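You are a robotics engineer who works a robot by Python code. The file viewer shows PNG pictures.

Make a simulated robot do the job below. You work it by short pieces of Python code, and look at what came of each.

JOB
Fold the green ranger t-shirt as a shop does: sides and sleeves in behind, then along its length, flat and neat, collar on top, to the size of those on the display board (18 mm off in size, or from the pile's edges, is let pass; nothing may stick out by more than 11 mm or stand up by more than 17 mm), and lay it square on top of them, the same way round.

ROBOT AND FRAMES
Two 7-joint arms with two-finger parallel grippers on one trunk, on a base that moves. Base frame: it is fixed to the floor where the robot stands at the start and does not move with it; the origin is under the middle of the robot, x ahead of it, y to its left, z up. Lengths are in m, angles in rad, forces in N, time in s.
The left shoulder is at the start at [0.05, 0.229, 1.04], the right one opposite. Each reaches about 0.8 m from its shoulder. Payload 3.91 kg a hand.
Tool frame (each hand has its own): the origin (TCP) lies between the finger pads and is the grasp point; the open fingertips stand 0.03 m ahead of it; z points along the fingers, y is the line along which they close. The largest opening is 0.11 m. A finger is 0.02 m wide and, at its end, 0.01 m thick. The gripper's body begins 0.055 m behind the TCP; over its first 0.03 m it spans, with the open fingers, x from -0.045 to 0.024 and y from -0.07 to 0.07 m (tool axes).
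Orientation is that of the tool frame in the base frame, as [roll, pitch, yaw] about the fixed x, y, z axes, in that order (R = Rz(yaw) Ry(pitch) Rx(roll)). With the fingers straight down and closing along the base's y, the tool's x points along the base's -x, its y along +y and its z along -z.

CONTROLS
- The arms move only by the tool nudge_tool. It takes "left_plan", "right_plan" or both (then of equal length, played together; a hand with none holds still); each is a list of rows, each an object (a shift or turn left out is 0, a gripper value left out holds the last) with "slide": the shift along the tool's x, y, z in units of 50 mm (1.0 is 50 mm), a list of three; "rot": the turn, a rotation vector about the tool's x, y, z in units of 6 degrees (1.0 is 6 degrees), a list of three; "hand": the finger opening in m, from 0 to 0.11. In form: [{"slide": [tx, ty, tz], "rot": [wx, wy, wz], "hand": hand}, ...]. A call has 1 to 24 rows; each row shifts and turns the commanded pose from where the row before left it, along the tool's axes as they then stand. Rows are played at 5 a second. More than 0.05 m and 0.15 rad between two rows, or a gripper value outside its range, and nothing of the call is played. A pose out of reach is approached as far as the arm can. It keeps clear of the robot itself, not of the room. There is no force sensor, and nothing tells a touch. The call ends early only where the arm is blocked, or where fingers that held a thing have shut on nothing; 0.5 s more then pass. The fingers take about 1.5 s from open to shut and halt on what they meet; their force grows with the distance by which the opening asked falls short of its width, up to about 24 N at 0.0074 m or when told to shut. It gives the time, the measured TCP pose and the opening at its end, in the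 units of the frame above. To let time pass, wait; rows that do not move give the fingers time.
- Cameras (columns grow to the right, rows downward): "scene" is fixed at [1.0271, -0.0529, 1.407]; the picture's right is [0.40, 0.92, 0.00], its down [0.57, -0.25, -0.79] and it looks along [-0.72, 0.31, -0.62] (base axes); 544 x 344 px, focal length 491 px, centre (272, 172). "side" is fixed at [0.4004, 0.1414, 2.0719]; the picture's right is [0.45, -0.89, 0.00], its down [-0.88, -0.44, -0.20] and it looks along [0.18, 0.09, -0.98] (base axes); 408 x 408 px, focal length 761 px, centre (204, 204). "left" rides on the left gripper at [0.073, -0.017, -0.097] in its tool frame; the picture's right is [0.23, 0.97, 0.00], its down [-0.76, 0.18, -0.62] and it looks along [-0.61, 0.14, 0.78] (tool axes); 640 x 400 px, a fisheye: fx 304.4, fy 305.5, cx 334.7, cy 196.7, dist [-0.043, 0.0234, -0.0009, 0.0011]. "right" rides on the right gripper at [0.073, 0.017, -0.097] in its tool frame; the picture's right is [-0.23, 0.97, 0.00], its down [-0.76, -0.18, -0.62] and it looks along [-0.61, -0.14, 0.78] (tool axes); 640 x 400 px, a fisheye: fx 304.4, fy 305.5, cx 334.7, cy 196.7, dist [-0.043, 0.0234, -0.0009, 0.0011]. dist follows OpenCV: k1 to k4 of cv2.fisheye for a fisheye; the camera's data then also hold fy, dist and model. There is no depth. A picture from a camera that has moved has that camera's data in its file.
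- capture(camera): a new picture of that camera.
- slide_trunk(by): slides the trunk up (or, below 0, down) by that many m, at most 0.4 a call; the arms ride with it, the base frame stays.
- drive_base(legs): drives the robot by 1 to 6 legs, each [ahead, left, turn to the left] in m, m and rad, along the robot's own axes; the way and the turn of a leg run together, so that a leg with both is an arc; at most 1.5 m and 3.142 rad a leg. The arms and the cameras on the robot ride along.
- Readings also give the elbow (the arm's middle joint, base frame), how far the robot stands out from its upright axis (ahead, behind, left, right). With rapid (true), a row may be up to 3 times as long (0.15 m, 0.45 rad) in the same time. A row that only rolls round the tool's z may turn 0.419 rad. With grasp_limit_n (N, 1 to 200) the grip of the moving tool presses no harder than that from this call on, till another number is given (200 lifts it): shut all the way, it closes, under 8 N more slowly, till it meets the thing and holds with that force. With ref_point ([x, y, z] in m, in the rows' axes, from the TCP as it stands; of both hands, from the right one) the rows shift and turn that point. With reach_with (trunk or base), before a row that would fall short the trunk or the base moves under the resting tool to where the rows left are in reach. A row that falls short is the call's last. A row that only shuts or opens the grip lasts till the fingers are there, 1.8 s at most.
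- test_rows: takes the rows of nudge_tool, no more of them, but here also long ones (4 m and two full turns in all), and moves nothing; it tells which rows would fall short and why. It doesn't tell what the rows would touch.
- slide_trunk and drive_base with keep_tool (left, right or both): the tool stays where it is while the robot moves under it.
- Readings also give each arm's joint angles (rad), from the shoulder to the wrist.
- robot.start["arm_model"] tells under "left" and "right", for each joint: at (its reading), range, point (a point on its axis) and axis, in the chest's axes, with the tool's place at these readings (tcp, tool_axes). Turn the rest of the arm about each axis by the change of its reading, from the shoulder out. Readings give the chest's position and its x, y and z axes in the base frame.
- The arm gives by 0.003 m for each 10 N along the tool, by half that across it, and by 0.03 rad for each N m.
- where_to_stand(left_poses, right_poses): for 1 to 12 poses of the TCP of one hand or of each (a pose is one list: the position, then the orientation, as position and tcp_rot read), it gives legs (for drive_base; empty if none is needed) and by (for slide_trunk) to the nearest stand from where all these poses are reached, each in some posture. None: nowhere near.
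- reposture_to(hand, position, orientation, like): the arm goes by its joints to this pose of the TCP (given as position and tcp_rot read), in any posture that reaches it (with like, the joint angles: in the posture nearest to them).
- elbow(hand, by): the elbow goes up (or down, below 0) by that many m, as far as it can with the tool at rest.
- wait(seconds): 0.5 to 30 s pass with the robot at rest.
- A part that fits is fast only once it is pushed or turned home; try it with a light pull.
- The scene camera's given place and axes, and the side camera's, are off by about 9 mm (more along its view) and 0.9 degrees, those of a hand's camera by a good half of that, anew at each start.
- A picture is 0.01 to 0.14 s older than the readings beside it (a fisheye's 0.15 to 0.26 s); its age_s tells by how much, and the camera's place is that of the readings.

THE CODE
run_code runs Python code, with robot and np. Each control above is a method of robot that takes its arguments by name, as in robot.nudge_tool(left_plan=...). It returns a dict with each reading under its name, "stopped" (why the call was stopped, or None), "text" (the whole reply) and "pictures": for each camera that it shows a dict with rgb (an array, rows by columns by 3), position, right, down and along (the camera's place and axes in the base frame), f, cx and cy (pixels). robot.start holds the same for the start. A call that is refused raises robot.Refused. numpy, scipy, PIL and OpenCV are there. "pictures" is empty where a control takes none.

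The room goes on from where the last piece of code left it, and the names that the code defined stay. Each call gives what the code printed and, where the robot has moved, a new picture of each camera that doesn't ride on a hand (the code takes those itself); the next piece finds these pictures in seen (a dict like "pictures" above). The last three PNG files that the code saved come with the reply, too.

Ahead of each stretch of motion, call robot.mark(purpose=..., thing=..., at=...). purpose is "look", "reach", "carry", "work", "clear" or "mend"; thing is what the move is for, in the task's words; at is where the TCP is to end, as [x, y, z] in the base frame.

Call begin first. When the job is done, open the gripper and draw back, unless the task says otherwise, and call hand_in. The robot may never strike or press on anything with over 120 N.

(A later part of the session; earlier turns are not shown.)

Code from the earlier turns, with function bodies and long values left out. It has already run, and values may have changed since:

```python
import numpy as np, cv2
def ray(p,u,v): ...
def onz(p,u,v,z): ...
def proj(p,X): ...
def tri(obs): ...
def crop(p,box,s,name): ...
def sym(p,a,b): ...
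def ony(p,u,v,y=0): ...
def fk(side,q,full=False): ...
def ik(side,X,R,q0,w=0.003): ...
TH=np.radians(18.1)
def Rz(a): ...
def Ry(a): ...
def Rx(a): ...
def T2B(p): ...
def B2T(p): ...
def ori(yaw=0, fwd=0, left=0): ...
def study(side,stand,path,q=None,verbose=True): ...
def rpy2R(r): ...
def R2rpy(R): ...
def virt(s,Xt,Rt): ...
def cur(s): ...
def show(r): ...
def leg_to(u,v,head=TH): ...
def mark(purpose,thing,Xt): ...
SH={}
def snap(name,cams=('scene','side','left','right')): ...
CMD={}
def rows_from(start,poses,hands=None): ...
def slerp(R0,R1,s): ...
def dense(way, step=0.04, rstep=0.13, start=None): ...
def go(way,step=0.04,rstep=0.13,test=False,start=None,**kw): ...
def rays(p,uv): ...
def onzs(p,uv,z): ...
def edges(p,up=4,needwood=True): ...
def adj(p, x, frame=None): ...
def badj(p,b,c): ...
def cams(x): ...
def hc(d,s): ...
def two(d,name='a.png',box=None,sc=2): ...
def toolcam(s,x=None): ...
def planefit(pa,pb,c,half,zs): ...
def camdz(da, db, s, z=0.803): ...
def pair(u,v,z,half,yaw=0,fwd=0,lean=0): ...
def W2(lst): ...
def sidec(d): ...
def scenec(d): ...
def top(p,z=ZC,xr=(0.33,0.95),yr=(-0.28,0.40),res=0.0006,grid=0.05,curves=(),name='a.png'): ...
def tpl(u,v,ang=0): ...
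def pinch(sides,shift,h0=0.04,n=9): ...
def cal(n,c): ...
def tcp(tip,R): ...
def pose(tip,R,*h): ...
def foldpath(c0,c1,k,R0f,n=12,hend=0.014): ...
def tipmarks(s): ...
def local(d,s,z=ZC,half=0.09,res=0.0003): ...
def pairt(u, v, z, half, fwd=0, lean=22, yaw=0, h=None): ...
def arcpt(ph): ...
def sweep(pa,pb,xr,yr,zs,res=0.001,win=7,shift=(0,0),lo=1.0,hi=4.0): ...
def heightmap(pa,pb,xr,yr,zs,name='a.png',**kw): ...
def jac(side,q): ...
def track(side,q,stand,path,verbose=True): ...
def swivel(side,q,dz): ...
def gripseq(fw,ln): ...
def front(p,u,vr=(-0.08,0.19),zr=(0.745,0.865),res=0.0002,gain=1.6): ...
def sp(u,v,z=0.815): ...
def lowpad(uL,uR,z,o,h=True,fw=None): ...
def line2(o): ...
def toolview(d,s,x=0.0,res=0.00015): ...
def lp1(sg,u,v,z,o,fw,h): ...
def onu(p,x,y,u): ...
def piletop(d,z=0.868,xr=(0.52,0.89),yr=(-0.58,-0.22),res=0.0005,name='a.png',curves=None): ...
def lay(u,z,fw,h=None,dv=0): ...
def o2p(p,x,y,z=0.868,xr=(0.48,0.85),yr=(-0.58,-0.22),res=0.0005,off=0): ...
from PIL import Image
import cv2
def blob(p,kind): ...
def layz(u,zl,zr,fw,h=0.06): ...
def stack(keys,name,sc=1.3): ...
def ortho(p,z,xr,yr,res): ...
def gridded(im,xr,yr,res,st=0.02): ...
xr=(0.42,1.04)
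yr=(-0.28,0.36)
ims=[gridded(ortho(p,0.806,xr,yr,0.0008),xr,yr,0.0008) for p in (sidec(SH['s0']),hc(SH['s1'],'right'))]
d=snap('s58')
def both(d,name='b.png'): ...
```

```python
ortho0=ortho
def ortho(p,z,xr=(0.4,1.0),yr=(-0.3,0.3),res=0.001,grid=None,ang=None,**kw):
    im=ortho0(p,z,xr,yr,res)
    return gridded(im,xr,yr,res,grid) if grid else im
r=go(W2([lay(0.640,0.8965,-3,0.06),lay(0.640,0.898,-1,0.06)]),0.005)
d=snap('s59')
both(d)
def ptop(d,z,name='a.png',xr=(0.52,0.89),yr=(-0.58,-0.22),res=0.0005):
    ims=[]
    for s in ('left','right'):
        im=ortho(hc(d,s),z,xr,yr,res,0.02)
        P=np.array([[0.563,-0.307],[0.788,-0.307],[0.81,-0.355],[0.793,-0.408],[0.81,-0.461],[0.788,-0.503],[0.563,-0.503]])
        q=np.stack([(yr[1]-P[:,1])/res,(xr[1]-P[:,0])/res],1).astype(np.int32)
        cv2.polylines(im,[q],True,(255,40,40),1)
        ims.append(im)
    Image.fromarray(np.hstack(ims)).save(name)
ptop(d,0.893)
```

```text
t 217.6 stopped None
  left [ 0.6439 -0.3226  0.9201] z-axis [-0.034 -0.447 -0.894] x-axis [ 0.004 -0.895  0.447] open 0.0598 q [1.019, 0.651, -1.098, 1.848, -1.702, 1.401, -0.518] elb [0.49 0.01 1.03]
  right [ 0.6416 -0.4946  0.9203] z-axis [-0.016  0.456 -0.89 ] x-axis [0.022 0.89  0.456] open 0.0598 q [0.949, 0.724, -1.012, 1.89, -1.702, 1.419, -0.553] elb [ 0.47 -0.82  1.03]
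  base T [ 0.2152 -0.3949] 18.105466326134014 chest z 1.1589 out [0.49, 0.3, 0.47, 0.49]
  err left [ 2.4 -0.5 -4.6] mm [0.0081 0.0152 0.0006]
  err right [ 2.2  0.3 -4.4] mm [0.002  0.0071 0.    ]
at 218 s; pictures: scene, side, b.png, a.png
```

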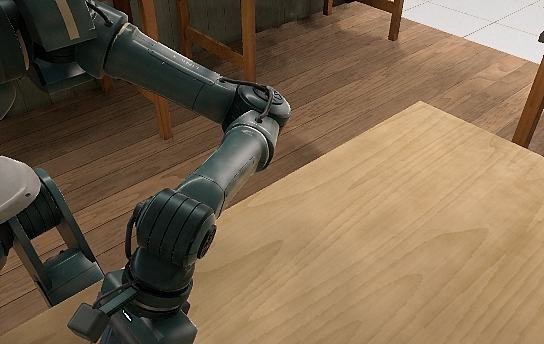

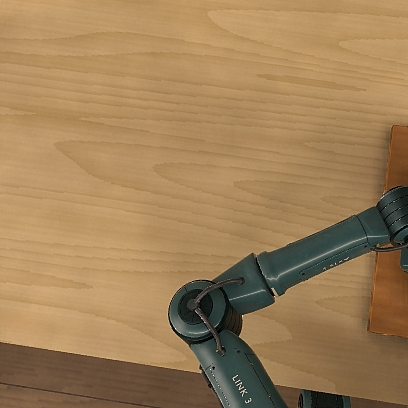

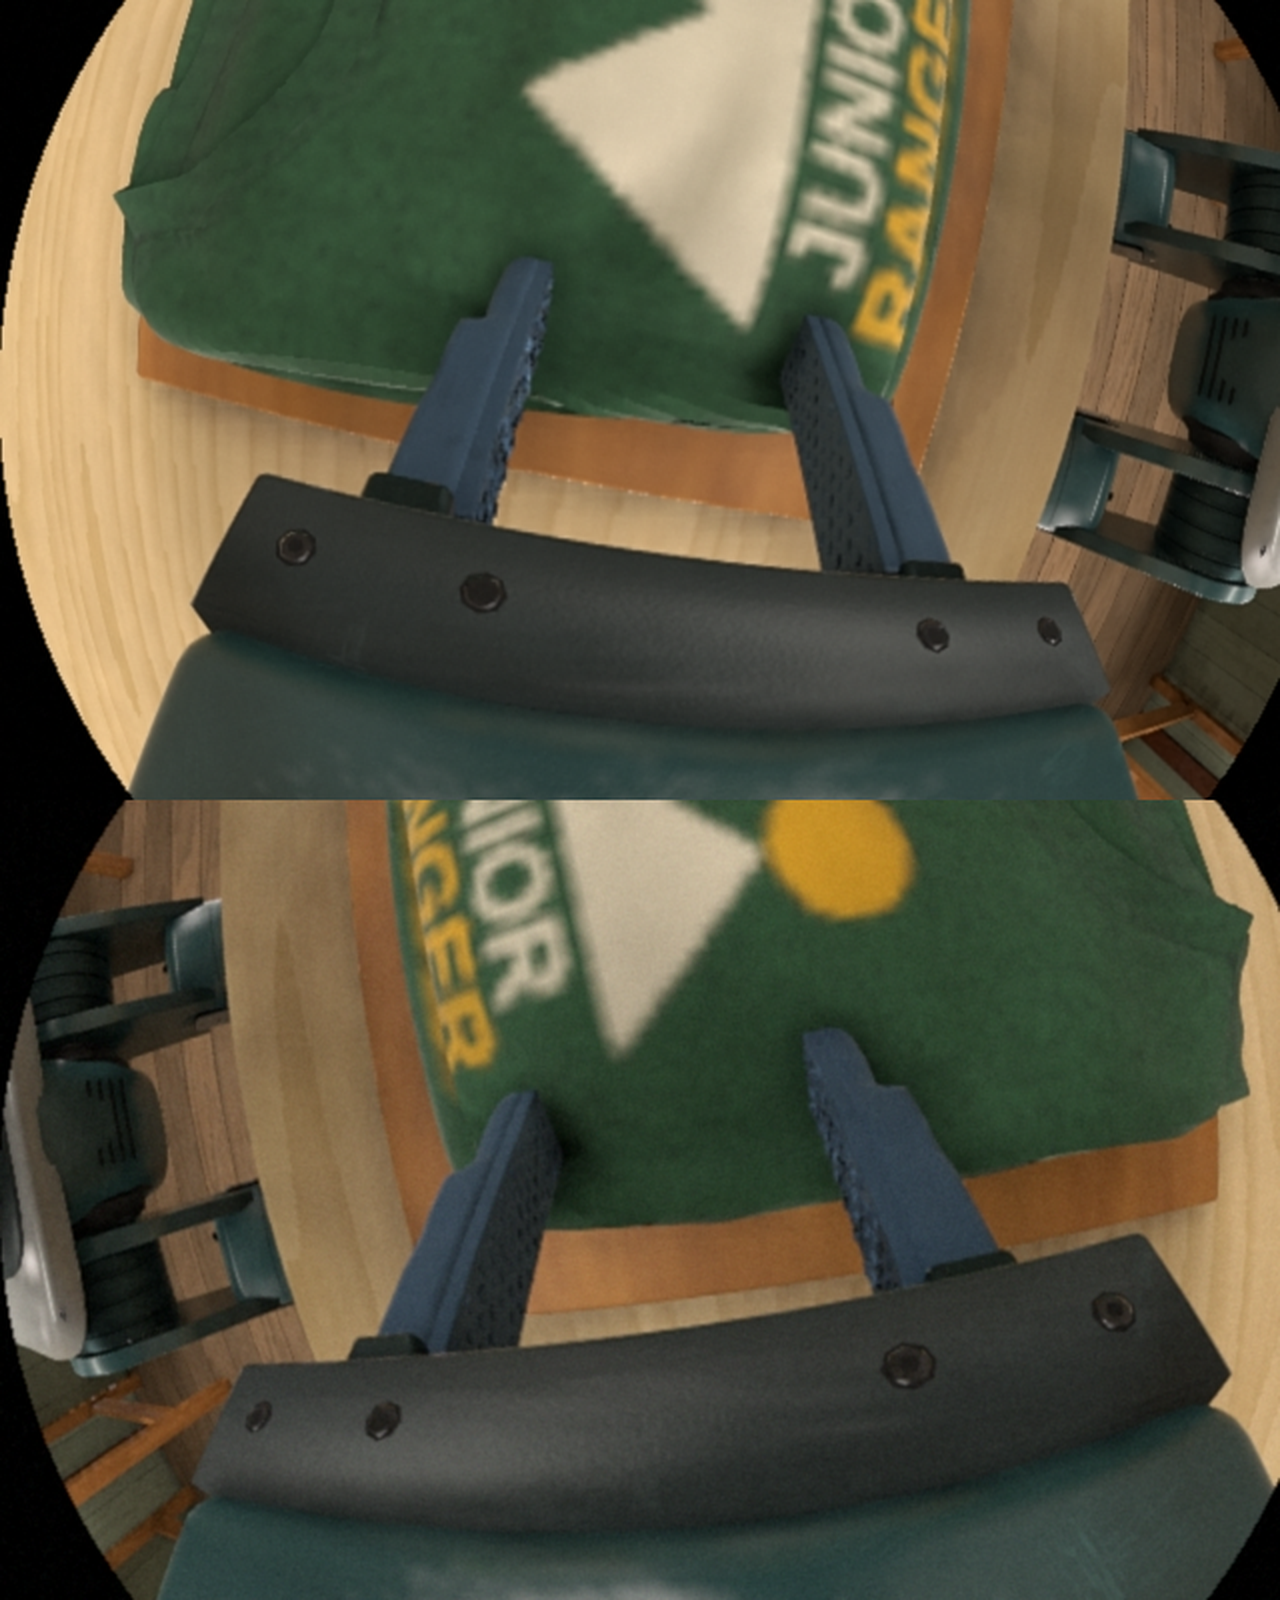

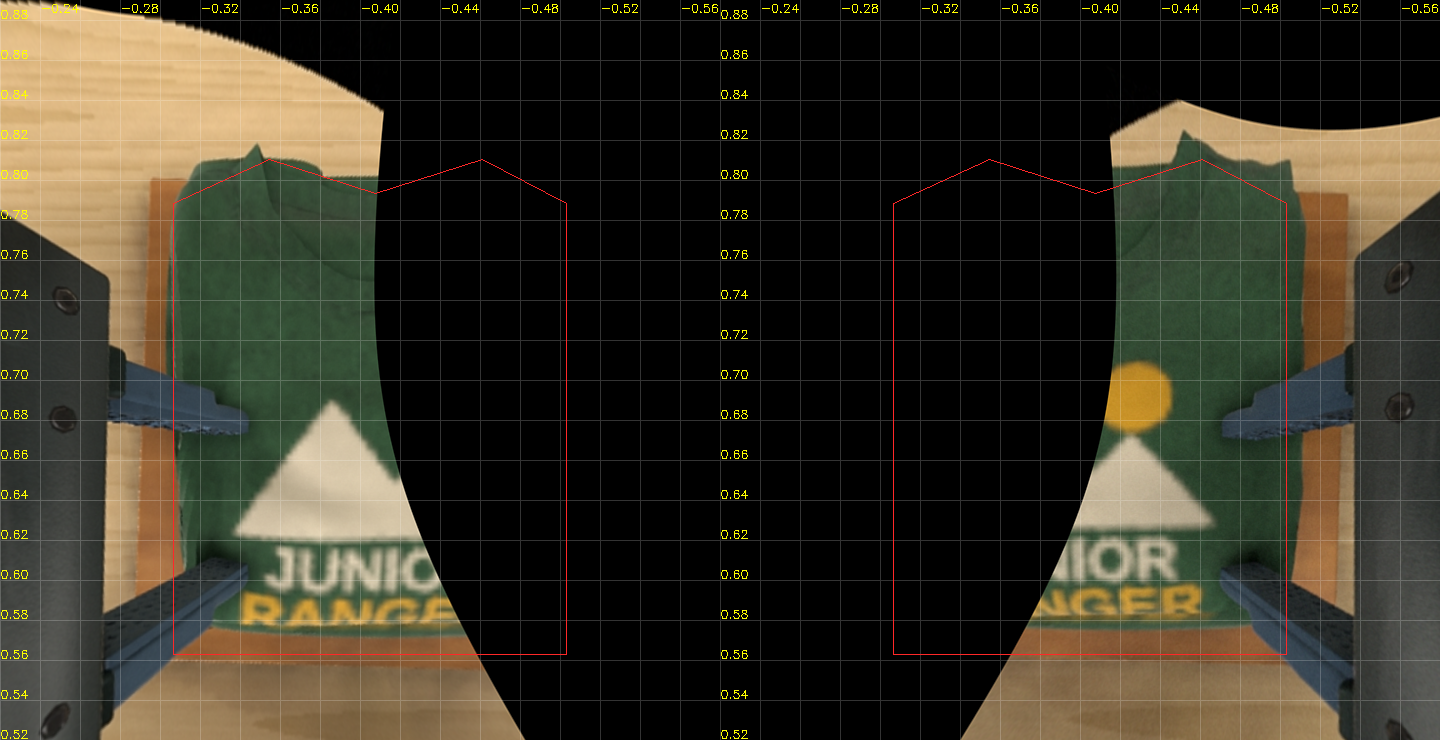

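```python
r=robot.capture(camera='left')
print(r['text'][:2500])
print(CMD['left'][0],CMD['right'][0])
for k in ['s57','s58','s59']:
    st=SH[k]['state']
    print(k,str(st)[:900])
d=snap('s60')
rows=[]
for k in ['s57','s58','s60']:
    rows.append(np.hstack([SH[k]['left']['rgb'][100:260,190:480],SH[k]['right']['rgb'][90:250,200:490]]))
im=Image.fromarray(np.vstack(rows)); im.resize((im.width*3,im.height*3),Image.LANCZOS).save('a.png')
```

```text
taken
[ 0.6415 -0.3221  0.9247] [ 0.6394 -0.4949  0.9247]
s57 {'stopped': None, 'text': "t: 210.6\nleft_position: [0.6989, -0.11, 0.9179]\nleft_tcp_rot: [3.128, -0.473, -1.262]\nleft_opening: 0.0605\nleft_joint angles: [0.993, 0.684, -1.098, 1.918, -1.728, 1.375, -0.492]\nleft_elbow: [0.4508, 0.1649, 1.0302]\nright_position: [0.7504, -0.2752, 0.9179]\nright_tcp_rot: [-3.128, -0.469, 1.864]\nright_opening: 0.0605\nright_joint angles: [0.927, 0.75, -1.016, 1.957, -1.728, 1.403, -0.515]\nright_elbow: [0.6941, -0.6382, 1.0251]\nleft joints allow a turn about the tool's z of: [2.443, -3.491]\nright joints allow a turn about the tool's z of: [3.491, -2.443]\ntrunk travel left (down, up): [-0.38, 0.123]\nrobot x, y, heading: [0.3271, -0.3085, 0.316]\nstands out: [0.48, 0.3, 0.48, 0.5]\nchest position: [0.3259, -0.3088, 1.1595]\nchest axes: [[0.9502, 0.3115, 0.0006], [-0.3115, 0.9502, 0.0], [-0.0006, -0.0002, 1.0]]", 't': 210.6, 'left_position': [0.6989, -
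s58 {'stopped': None, 'text': "t: 213.3\nleft_position: [0.7118, -0.1068, 0.9202]\nleft_tcp_rot: [3.047, -0.468, -1.232]\nleft_opening: 0.0583\nleft_joint angles: [1.025, 0.635, -1.094, 1.801, -1.651, 1.428, -0.543]\nleft_elbow: [0.4651, 0.156, 1.0319]\nright_position: [0.7642, -0.2702, 0.9203]\nright_tcp_rot: [-3.042, -0.468, 1.838]\nright_opening: 0.0583\nright_joint angles: [0.963, 0.698, -1.016, 1.829, -1.649, 1.459, -0.569]\nright_elbow: [0.7029, -0.6223, 1.026]\nleft joints allow a turn about the tool's z of: [2.443, -3.491]\nright joints allow a turn about the tool's z of: [3.491, -2.443]\ntrunk travel left (down, up): [-0.38, 0.123]\nrobot x, y, heading: [0.327, -0.3086, 0.316]\nstands out: [0.5, 0.3, 0.47, 0.49]\nchest position: [0.3237, -0.3096, 1.1594]\nchest axes: [[0.9502, 0.3115, 0.0032], [-0.3115, 0.9502, 0.0], [-0.003, -0.001, 1.0]]", 't': 213.3, 'left_position': [0.7118, -0.
s59 {'stopped': None, 'text': "t: 217.6\nleft_position: [0.7123, -0.1066, 0.9201]\nleft_tcp_rot: [3.105, -0.463, -1.25]\nleft_opening: 0.0598\nleft_joint angles: [1.019, 0.651, -1.098, 1.848, -1.702, 1.401, -0.518]\nleft_elbow: [0.461, 0.1602, 1.032]\nright_position: [0.7635, -0.2708, 0.9203]\nright_tcp_rot: [-3.114, -0.473, 1.862]\nright_opening: 0.0598\nright_joint angles: [0.949, 0.724, -1.012, 1.89, -1.702, 1.419, -0.553]\nright_elbow: [0.699, -0.63, 1.0261]\nleft joints allow a turn about the tool's z of: [2.443, -3.491]\nright joints allow a turn about the tool's z of: [3.665, -2.443]\ntrunk travel left (down, up): [-0.38, 0.123]\nrobot x, y, heading: [0.3272, -0.3085, 0.316]\nstands out: [0.49, 0.3, 0.47, 0.49]\nchest position: [0.3258, -0.3087, 1.1589]\nchest axes: [[0.9502, 0.3115, 0.0008], [-0.3115, 0.9502, 0.0001], [-0.0007, -0.0004, 1.0]]", 't': 217.6, 'left_position': [0.7123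, -
at 218 s; pictures: a.png
```

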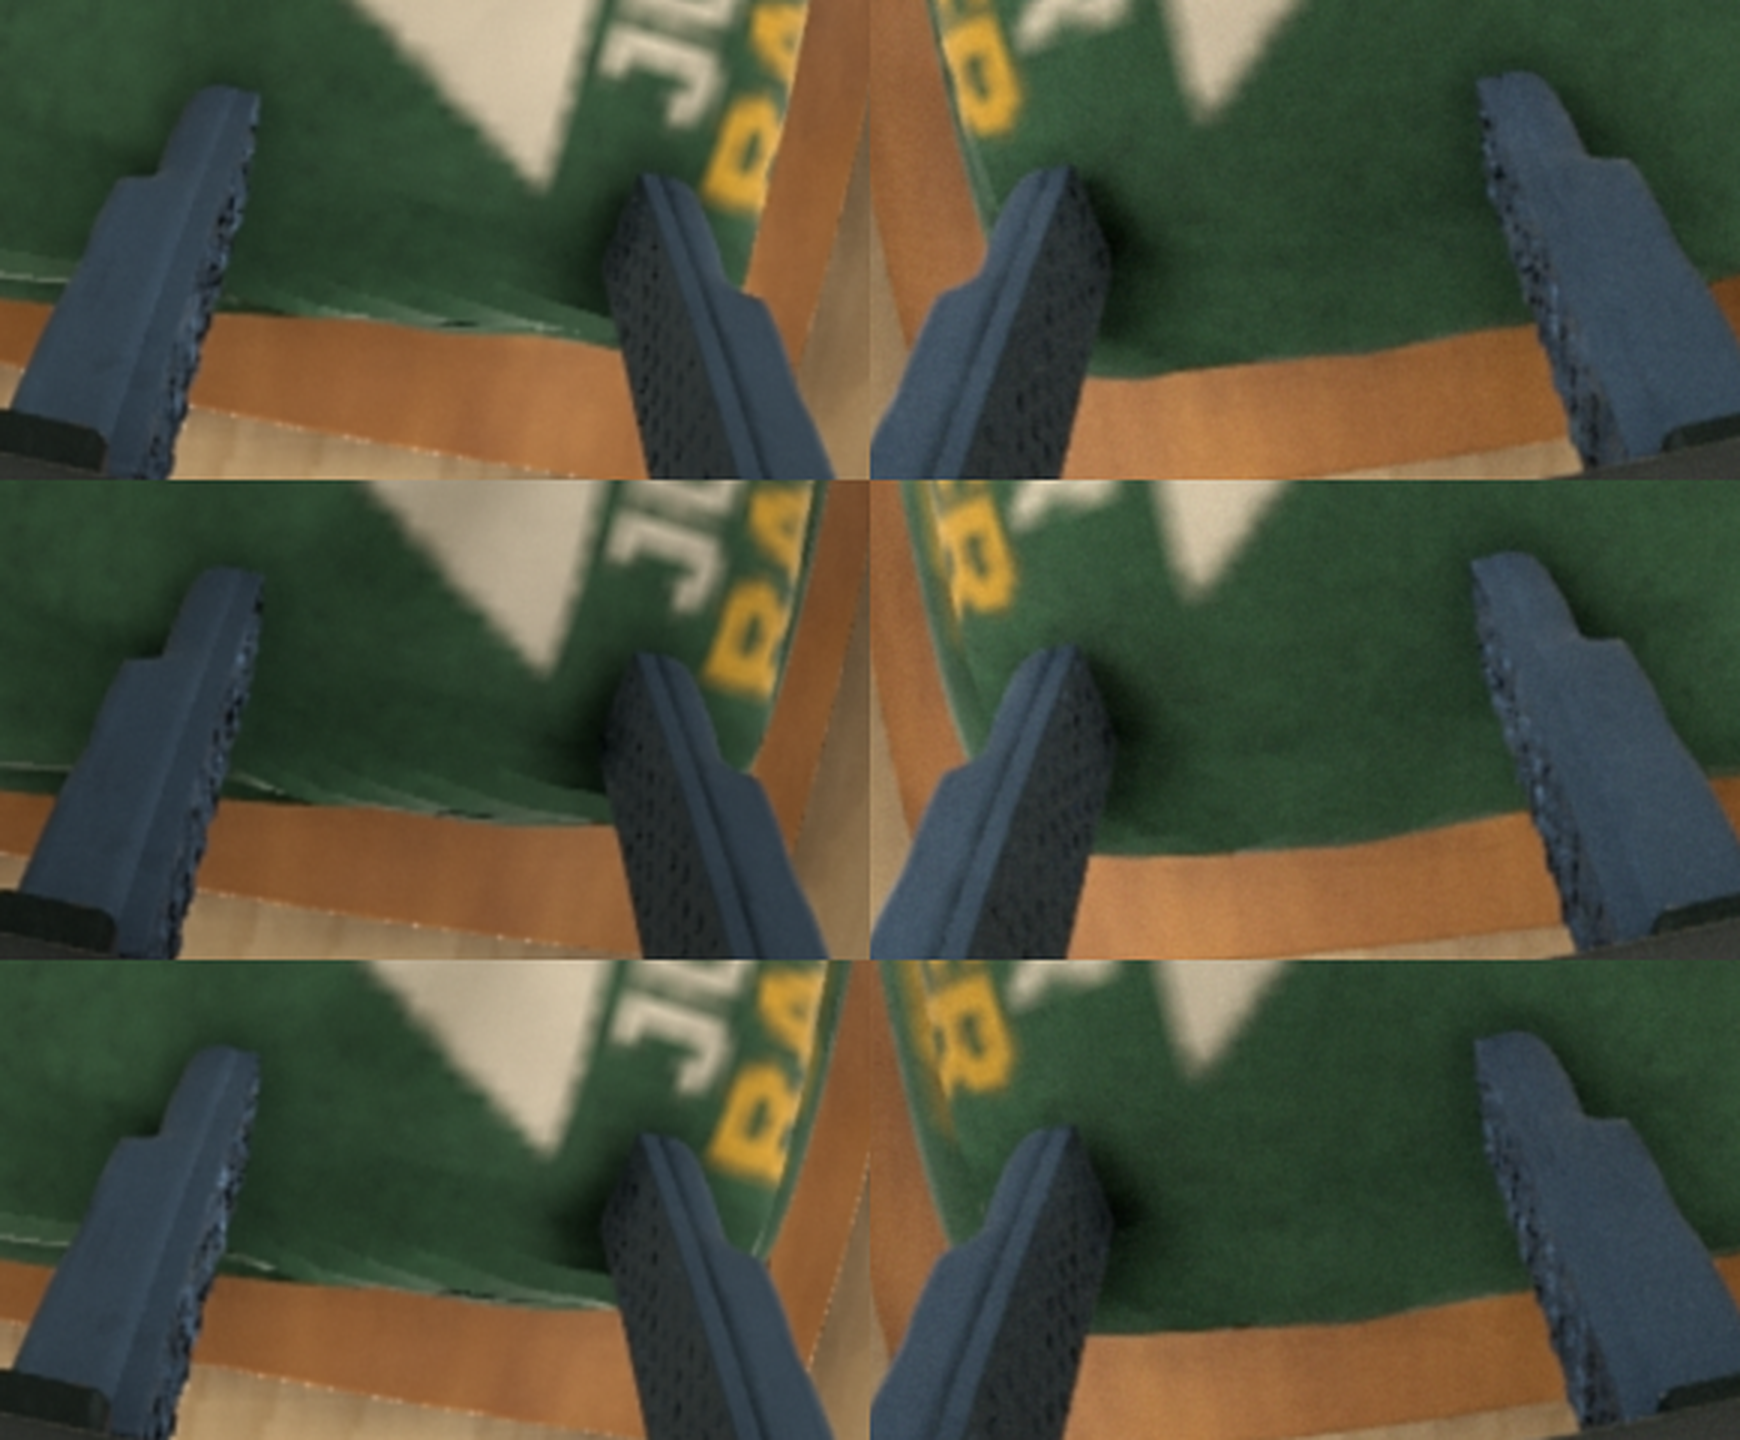

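```python
for k in ['s57','s58','s59','s60']:
    print(k,[np.round(B2T(np.array(SH[k][s]['position'])),4).tolist() for s in('left','right')],[np.round(np.array(SH[k][s]['along']),4).tolist() for s in('left','right')])
print([k for k in r.keys()])
```

```text
s57 [[0.6479, -0.3431, 1.0366], [0.6469, -0.4746, 1.0367]] [[-0.2029, 0.129, -0.9706], [-0.0928, -0.2259, -0.9697]]
s58 [[0.6699, -0.3447, 1.0372], [0.6706, -0.474, 1.0373]] [[-0.268, 0.1139, -0.9566], [-0.1587, -0.2482, -0.9557]]
s59 [[0.6642, -0.345, 1.0382], [0.6626, -0.4751, 1.0392]] [[-0.2252, 0.1315, -0.9654], [-0.1042, -0.2259, -0.9685]]
s60 [[0.6642, -0.345, 1.0382], [0.6626, -0.4751, 1.0392]] [[-0.2252, 0.1315, -0.9654], [-0.1042, -0.2259, -0.9685]]
['stopped', 'text', 'taken', 'pictures']
at 218 s; pictures: none, as the robot has not moved
```

```python
for k in ['s46','s47','s48','s50','s51','s52','s53','s54','s55','s56','s57','s58','s59']:
    st=SH[k]['state']
    print(k,st['t'],st['chest position'],st['chest axes'][0][2],st['chest axes'][1][2],[np.round(B2T(np.array(st[s+'_position'])),4).tolist() for s in('left','right')])
print(SH['s58']['state']['text'][-400:])
```

```text
s46 189.8 [0.3265, -0.3084, 1.1604] 0.0 0.0 [[0.7162, -0.324, 1.0177], [0.7157, -0.4967, 1.0168]]
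s47 194.0 [0.3256, -0.309, 1.1606] 0.001 0.0001 [[0.7721, -0.3234, 0.9238], [0.7704, -0.4964, 0.9224]]
s48 198.2 [0.3263, -0.3085, 1.1602] 0.0 -0.0002 [[0.799, -0.3239, 1.0093], [0.7969, -0.4962, 1.0108]]
s50 200.4 [0.3264, -0.3085, 1.1594] 0.0001 0.0 [[0.6986, -0.322, 0.927], [0.6953, -0.4954, 0.9281]]
s51 202.0 [0.3266, -0.3085, 1.1594] -0.0001 0.0 [[0.6796, -0.3232, 0.9279], [0.6782, -0.4962, 0.9281]]
s52 202.9 [0.3262, -0.3087, 1.1595] 0.0003 0.0001 [[0.6803, -0.3225, 0.9227], [0.6777, -0.4951, 0.9222]]
s53 204.2 [0.3264, -0.3085, 1.1594] 0.0001 -0.0001 [[0.6682, -0.3218, 0.9217], [0.6664, -0.4952, 0.9215]]
s54 205.7 [0.3254, -0.3088, 1.1595] 0.0011 -0.0002 [[0.6665, -0.3225, 0.9187], [0.6647, -0.4952, 0.9185]]
s55 207.1 [0.3261, -0.3088, 1.1595] 0.0004 0.0 [[0.6583, -0.3225, 0.9185], [0.6549, -0.4952, 0.9184]]
s56 209.3 [0.3259, -0.3088, 1.1595] 0.0006 0.0001 [[0.6434, -0.3218, 0.9183], [0.642, -0.4949, 0.9179]]
s57 210.6 [0.3259, -0.3088, 1.1595] 0.0006 0.0 [[0.6301, -0.3217, 0.9179], [0.6278, -0.4947, 0.9179]]
s58 213.3 [0.3237, -0.3096, 1.1594] 0.0032 0.0 [[0.6434, -0.3227, 0.9202], [0.6424, -0.4942, 0.9203]]
s59 217.6 [0.3258, -0.3087, 1.1589] 0.0008 0.0001 [[0.6439, -0.3226, 0.9201], [0.6416, -0.4946, 0.9203]]
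9, -0.6223, 1.026]
left joints allow a turn about the tool's z of: [2.443, -3.491]
right joints allow a turn about the tool's z of: [3.491, -2.443]
trunk travel left (down, up): [-0.38, 0.123]
robot x, y, heading: [0.327, -0.3086, 0.316]
stands out: [0.5, 0.3, 0.47, 0.49]
chest position: [0.3237, -0.3096, 1.1594]
chest axes: [[0.9502, 0.3115, 0.0032], [-0.3115, 0.9502, 0.0], [-0.003, -0.001, 1.0]]
at 218 s; pictures: none, as the robot has not moved
```

```python
r=go(W2([lay(0.642,0.8975,-1.5,0.06),lay(0.656,0.8975,-1.5,0.06)]),0.004)
print(r['chest axes'][0][2])
d=snap('s61')
both(d)
ptop(d,0.893)
```

```text
t 220.1 stopped None
  left [ 0.6589 -0.3214  0.9211] z-axis [-0.025 -0.446 -0.894] x-axis [-0.    -0.895  0.447] open 0.0598 q [1.037, 0.634, -1.096, 1.794, -1.698, 1.403, -0.555] elb [0.49 0.   1.03]
  right [ 0.6563 -0.4963  0.9232] z-axis [-0.016  0.456 -0.89 ] x-axis [0.022 0.89  0.456] open 0.0598 q [0.97, 0.705, -1.009, 1.834, -1.689, 1.431, -0.585] elb [ 0.47 -0.81  1.03]
  base T [ 0.2151 -0.3949] 18.105466326134014 chest z 1.1591 out [0.51, 0.3, 0.47, 0.49]
  err left [ 1.2  0.9 -3.1] mm [ 0.0081 -0.0043  0.0009]
  err right [ 0.7 -1.1 -1. ] mm [ 0.0019 -0.0016  0.    ]
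0.0003
at 220 s; pictures: scene, side, b.png, a.png
```

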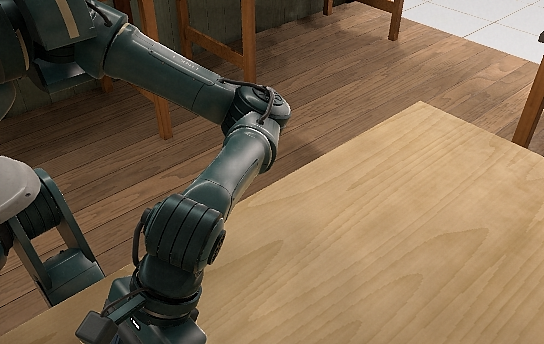

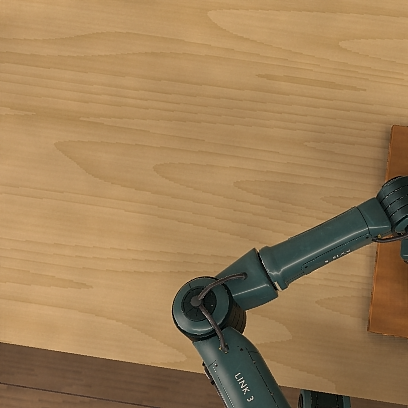

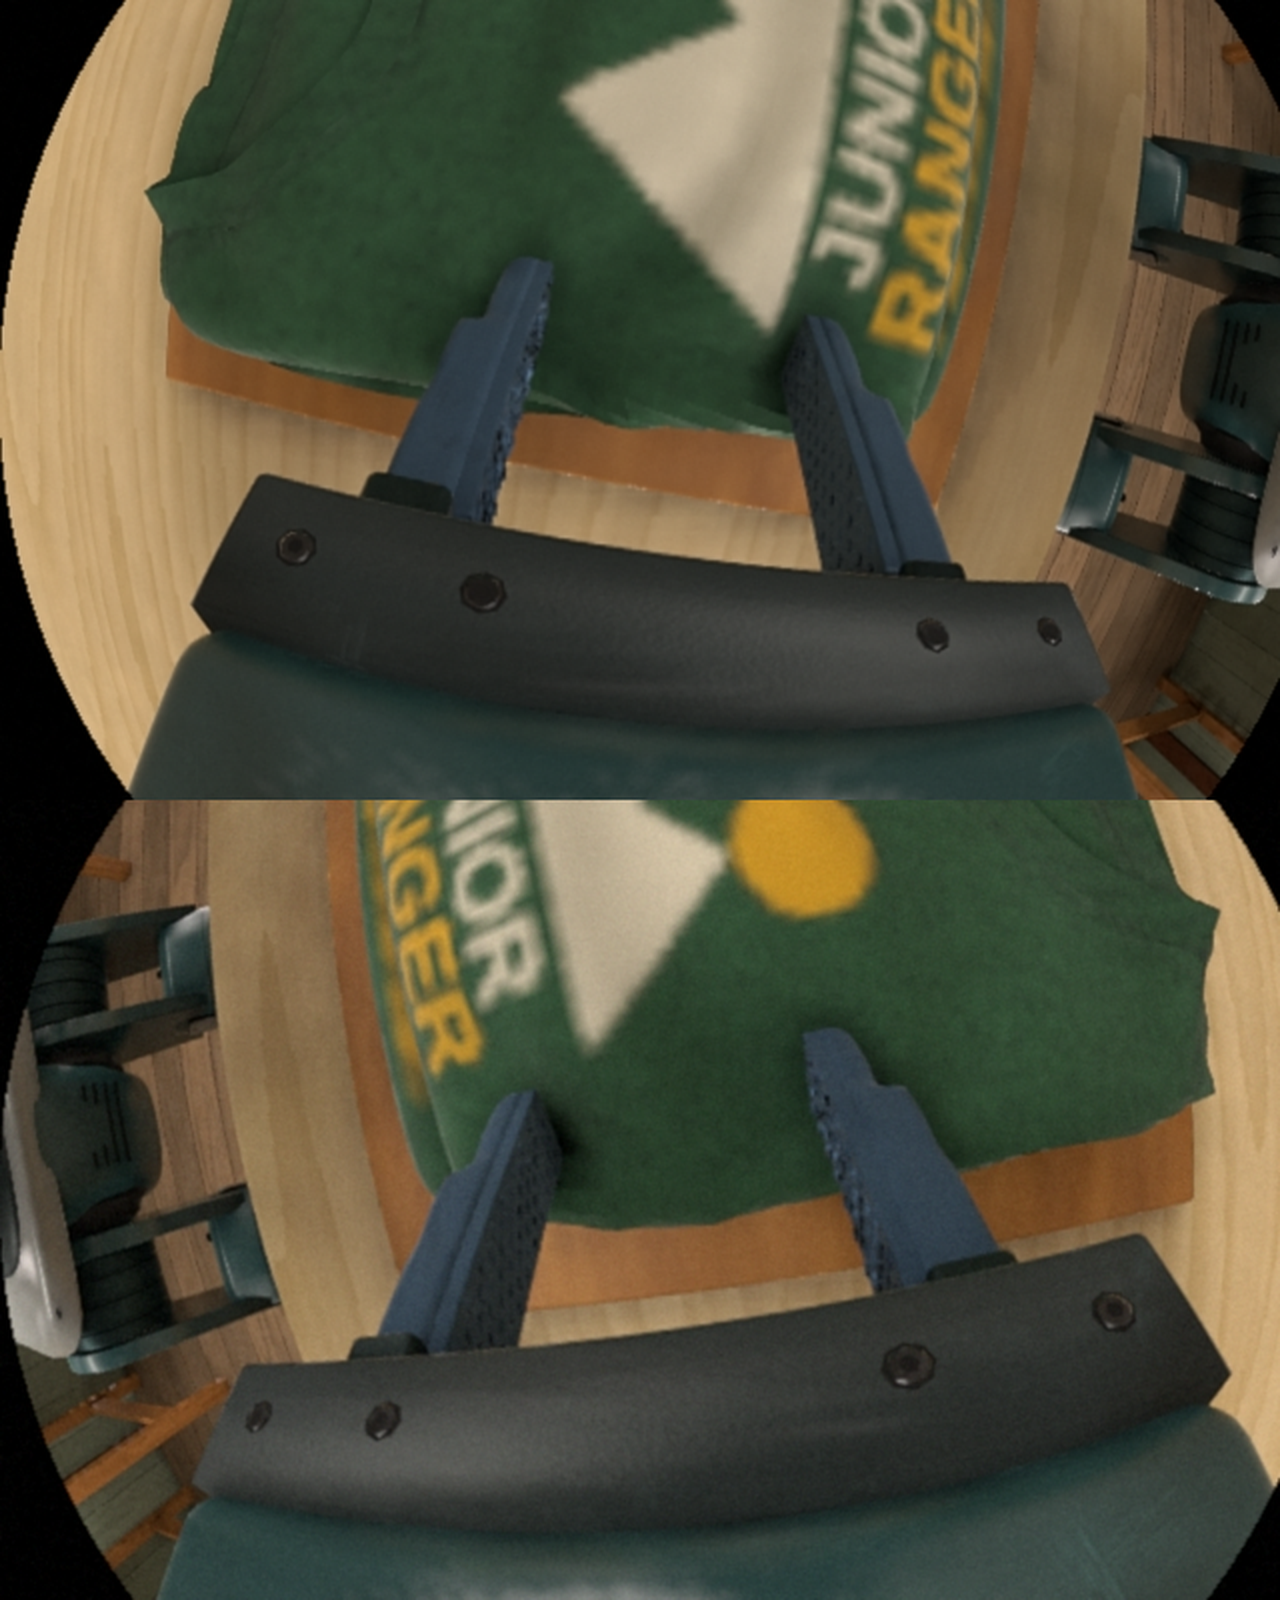

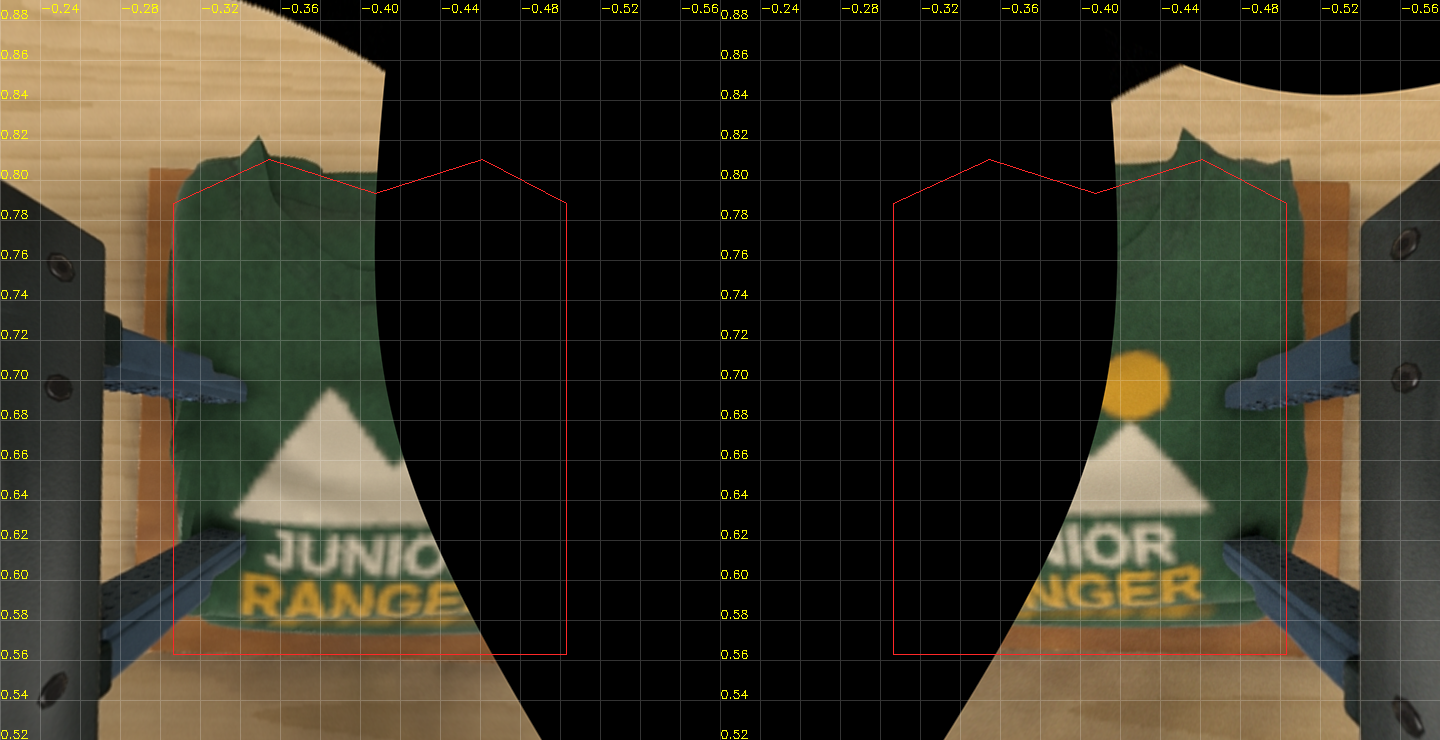

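```python
mark('mend','green ranger t-shirt (draw the top half over the hem)',[0.77,-0.409,1.0])
r=go(W2([lay(0.657,0.93,-1,0.06),lay(0.70,0.96,0,0.06),lay(0.77,0.975,2,0.06)]),[0.02,0.03,0.035])
d=snap('s62')
both(d)
ptop(d,0.893)
```

```text
t 222.1 stopped None
  left [ 0.7694 -0.3226  1.002 ] z-axis [ 0.026 -0.458 -0.889] x-axis [-0.021 -0.889  0.457] open 0.0601 q [1.281, 0.436, -1.045, 1.326, -1.62, 1.52, -0.778] elb [ 0.54 -0.05  1.09]
  right [ 0.7685 -0.4962  1.0012] z-axis [ 0.035  0.447 -0.894] x-axis [-0.003  0.894  0.448] open 0.0598 q [1.244, 0.492, -0.986, 1.361, -1.642, 1.562, -0.794] elb [ 0.53 -0.76  1.08]
  base T [ 0.215  -0.3948] 18.105466326134014 chest z 1.1591 out [0.61, 0.3, 0.42, 0.44]
  err left [-0.7  1.1  0.3] mm [-0.004   0.0024  0.0057]
  err right [ 0.5  0.3 -0.5] mm [-0.0069  0.0023 -0.0011]
at 222 s; pictures: scene, side, b.png, a.png
```

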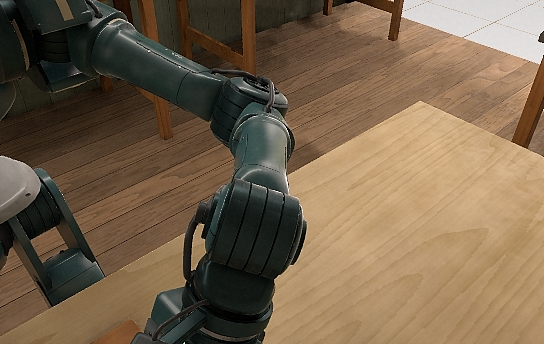

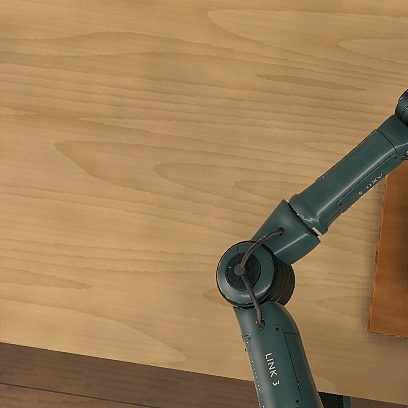

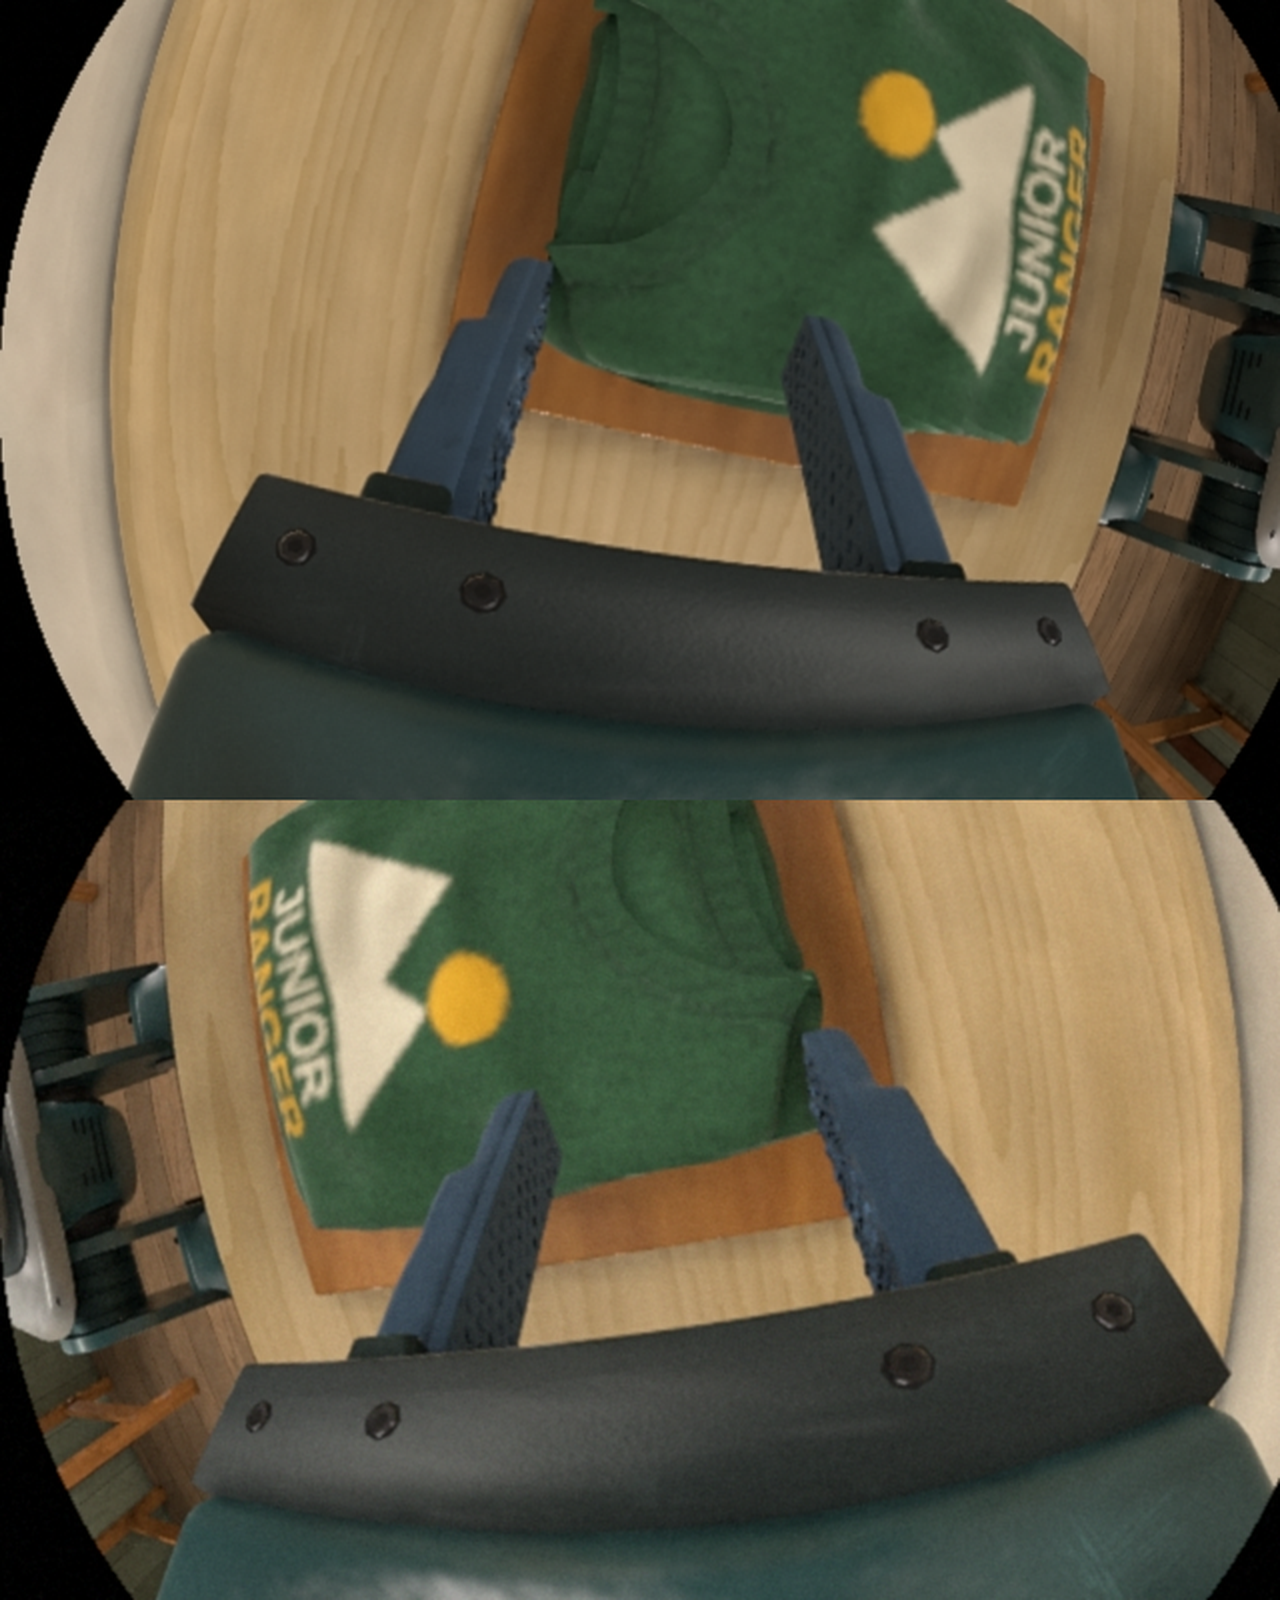

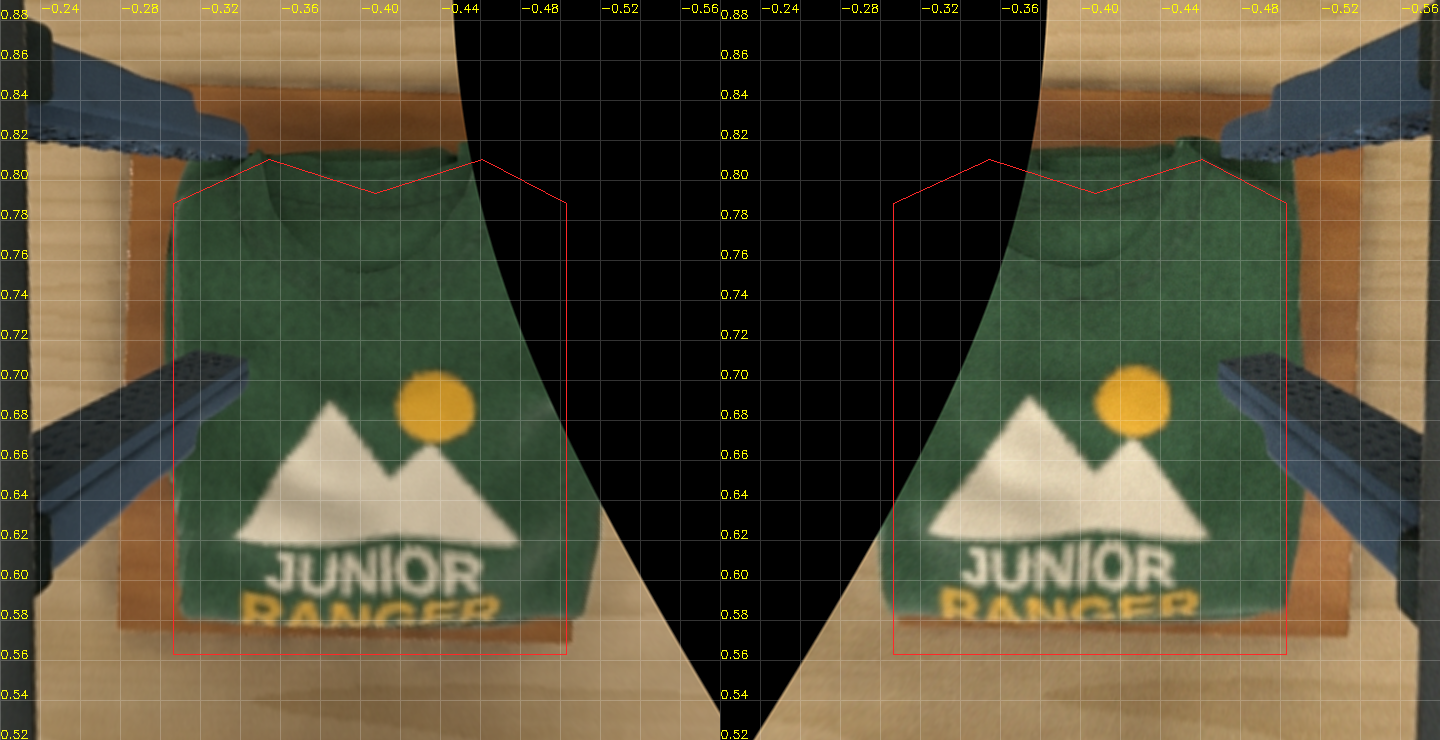

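```python
pl,pr=hc(d,'left'),hc(d,'right')
res=heightmap(pl,pr,(0.56,0.84),(-0.53,-0.29),np.arange(0.86,0.94,0.001),win=6,lo=1.2,hi=5,name='a.png')
def gam(a,g=0.6): return (255*(np.clip(a/160.,0,1))**g).astype(np.uint8)
im=np.hstack([gam(d['left']['rgb'][0:220,240:420]),gam(d['right']['rgb'][0:220,280:460])])
Image.fromarray(im).resize((360*4,220*4),Image.LANCZOS).save('b.png')
```

```text
du (np.float32(0.5721323), np.float64(-0.003000000000000001))
at 222 s; pictures: a.png, b.png
```

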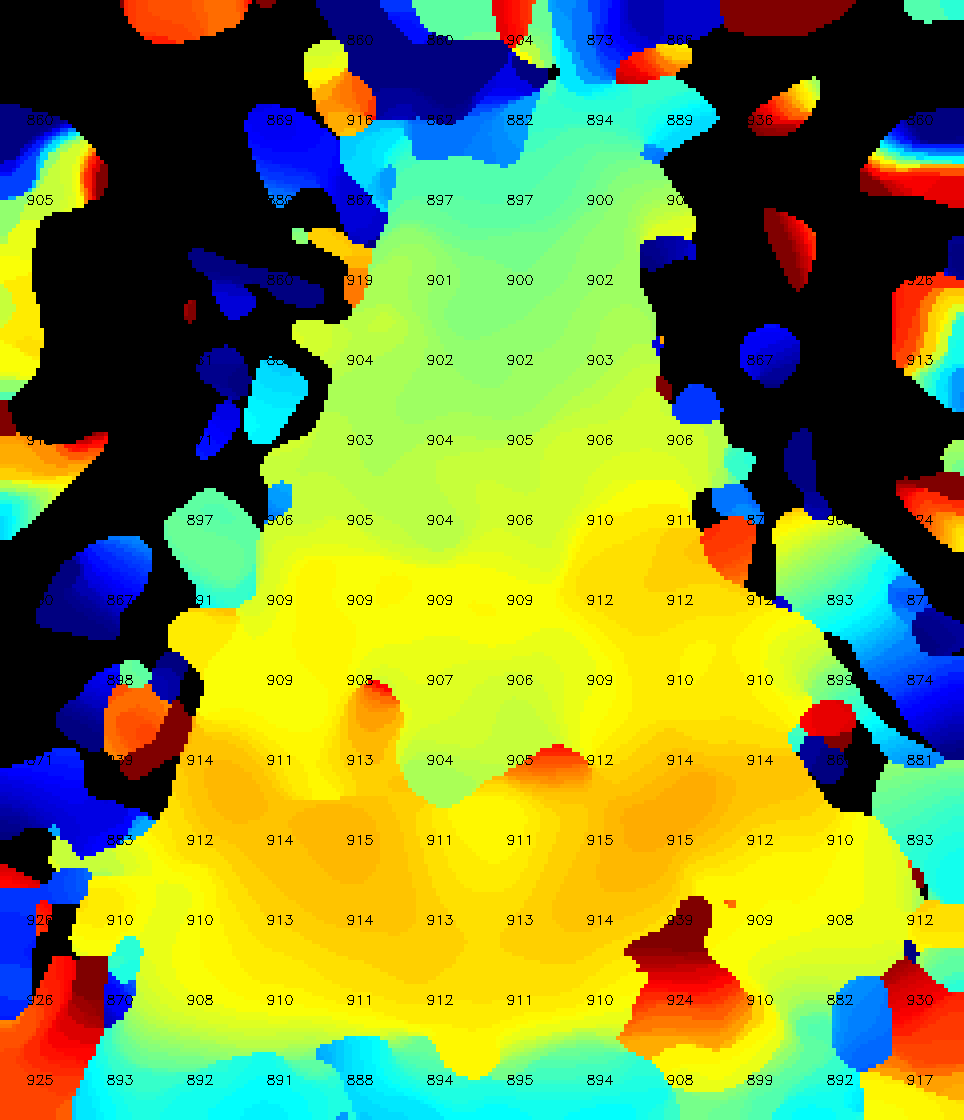

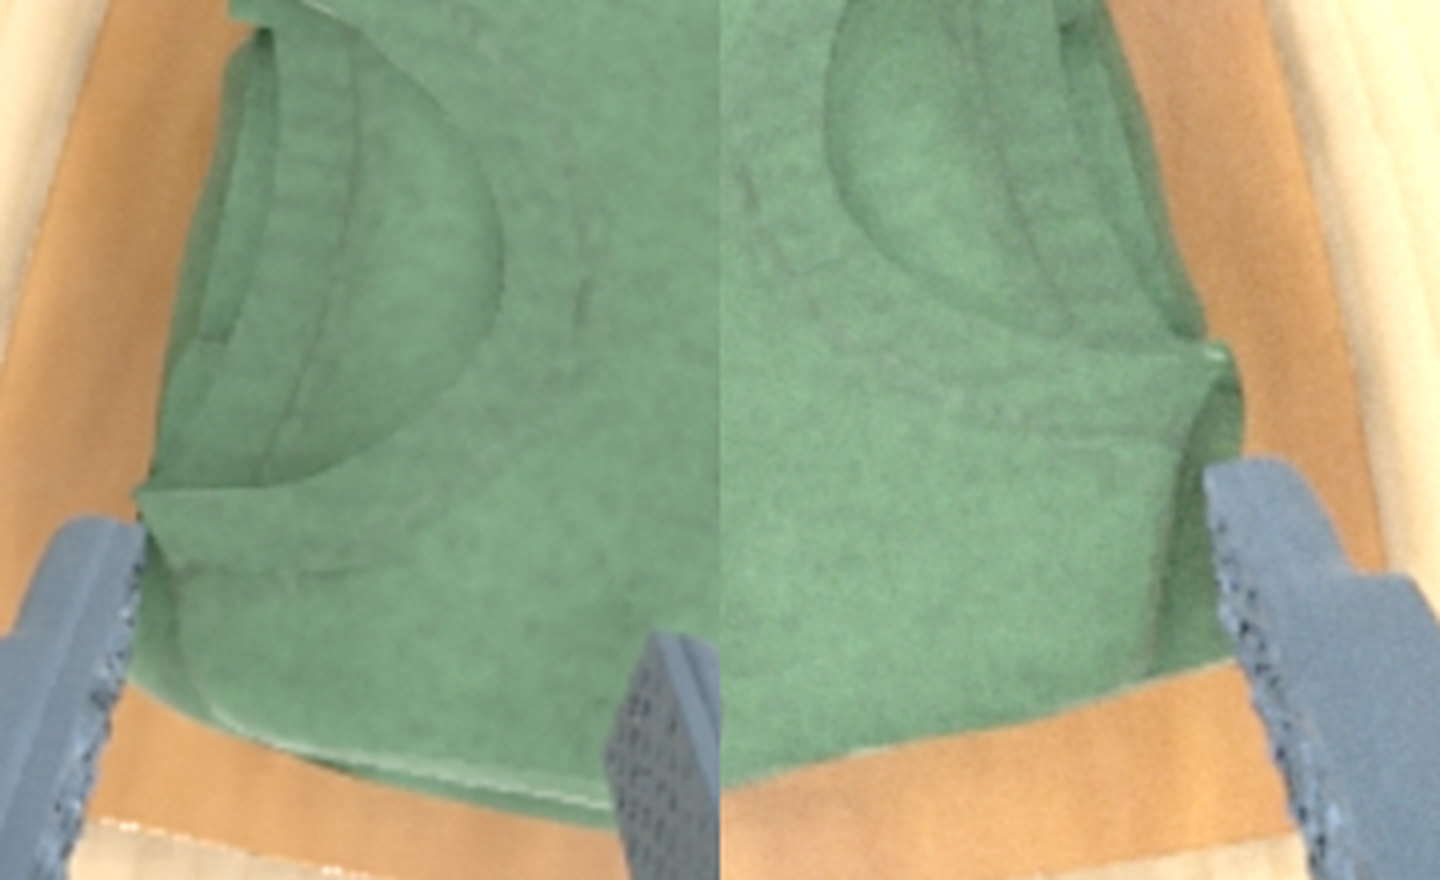

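```python
mark('mend','green ranger t-shirt (draw the top half over the hem)',[0.75,-0.409,0.921])
r=go(W2([lay(0.725,0.925,0,0.06),lay(0.722,0.894,0,0.06)]),[0.025,0.008])
print(r['chest axes'][0][2])
d=snap('s63')
r=go(W2([lay(0.736,0.894,0,0.06)]),0.004)
print(r['chest axes'][0][2])
d=snap('s64')
both(d)
ptop(SH['s63'],0.893,'c.png')
ptop(d,0.893)
```

```text
t 224.5 stopped None
  left [ 0.7239 -0.3234  0.921 ] z-axis [-0.001 -0.454 -0.891] x-axis [-0.013 -0.891  0.454] open 0.0601 q [1.105, 0.524, -1.098, 1.517, -1.682, 1.4, -0.726] elb [ 0.52 -0.03  1.04]
  right [ 0.721  -0.4959  0.9209] z-axis [ 0.01   0.455 -0.89 ] x-axis [0.016 0.89  0.456] open 0.0598 q [1.051, 0.592, -1.025, 1.559, -1.691, 1.431, -0.74] elb [ 0.5  -0.78  1.04]
  base T [ 0.2151 -0.3949] 18.105466326134014 chest z 1.1591 out [0.57, 0.3, 0.44, 0.46]
  err left [ 0.8 -0.3  0.3] mm [ 0.0002 -0.005   0.0006]
  err right [ 0.1 -0.   0.2] mm [ 0.0017 -0.0014 -0.0062]
0.0003
t 225.8 stopped None
  left [ 0.7354 -0.3231  0.9208] z-axis [-0.005 -0.454 -0.891] x-axis [-0.013 -0.891  0.454] open 0.0601 q [1.119, 0.497, -1.098, 1.449, -1.672, 1.405, -0.766] elb [ 0.52 -0.03  1.05]
  right [ 0.7342 -0.4961  0.9204] z-axis [ 0.002  0.456 -0.89 ] x-axis [0.008 0.89  0.456] open 0.0598 q [1.07, 0.562, -1.026, 1.485, -1.682, 1.438, -0.789] elb [ 0.51 -0.77  1.04]
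  base T [ 0.2151 -0.3949] 18.105466326134014 chest z 1.1591 out [0.58, 0.3, 0.43, 0.46]
  err left [-1.6  0.2  0.1] mm [ 0.0002 -0.0014 -0.0012]
  err right [-0.7  0.  -0.3] mm [0.0018 0.0014 0.0042]
0.0006
at 226 s; pictures: scene, side, b.png, c.png, a.png
```

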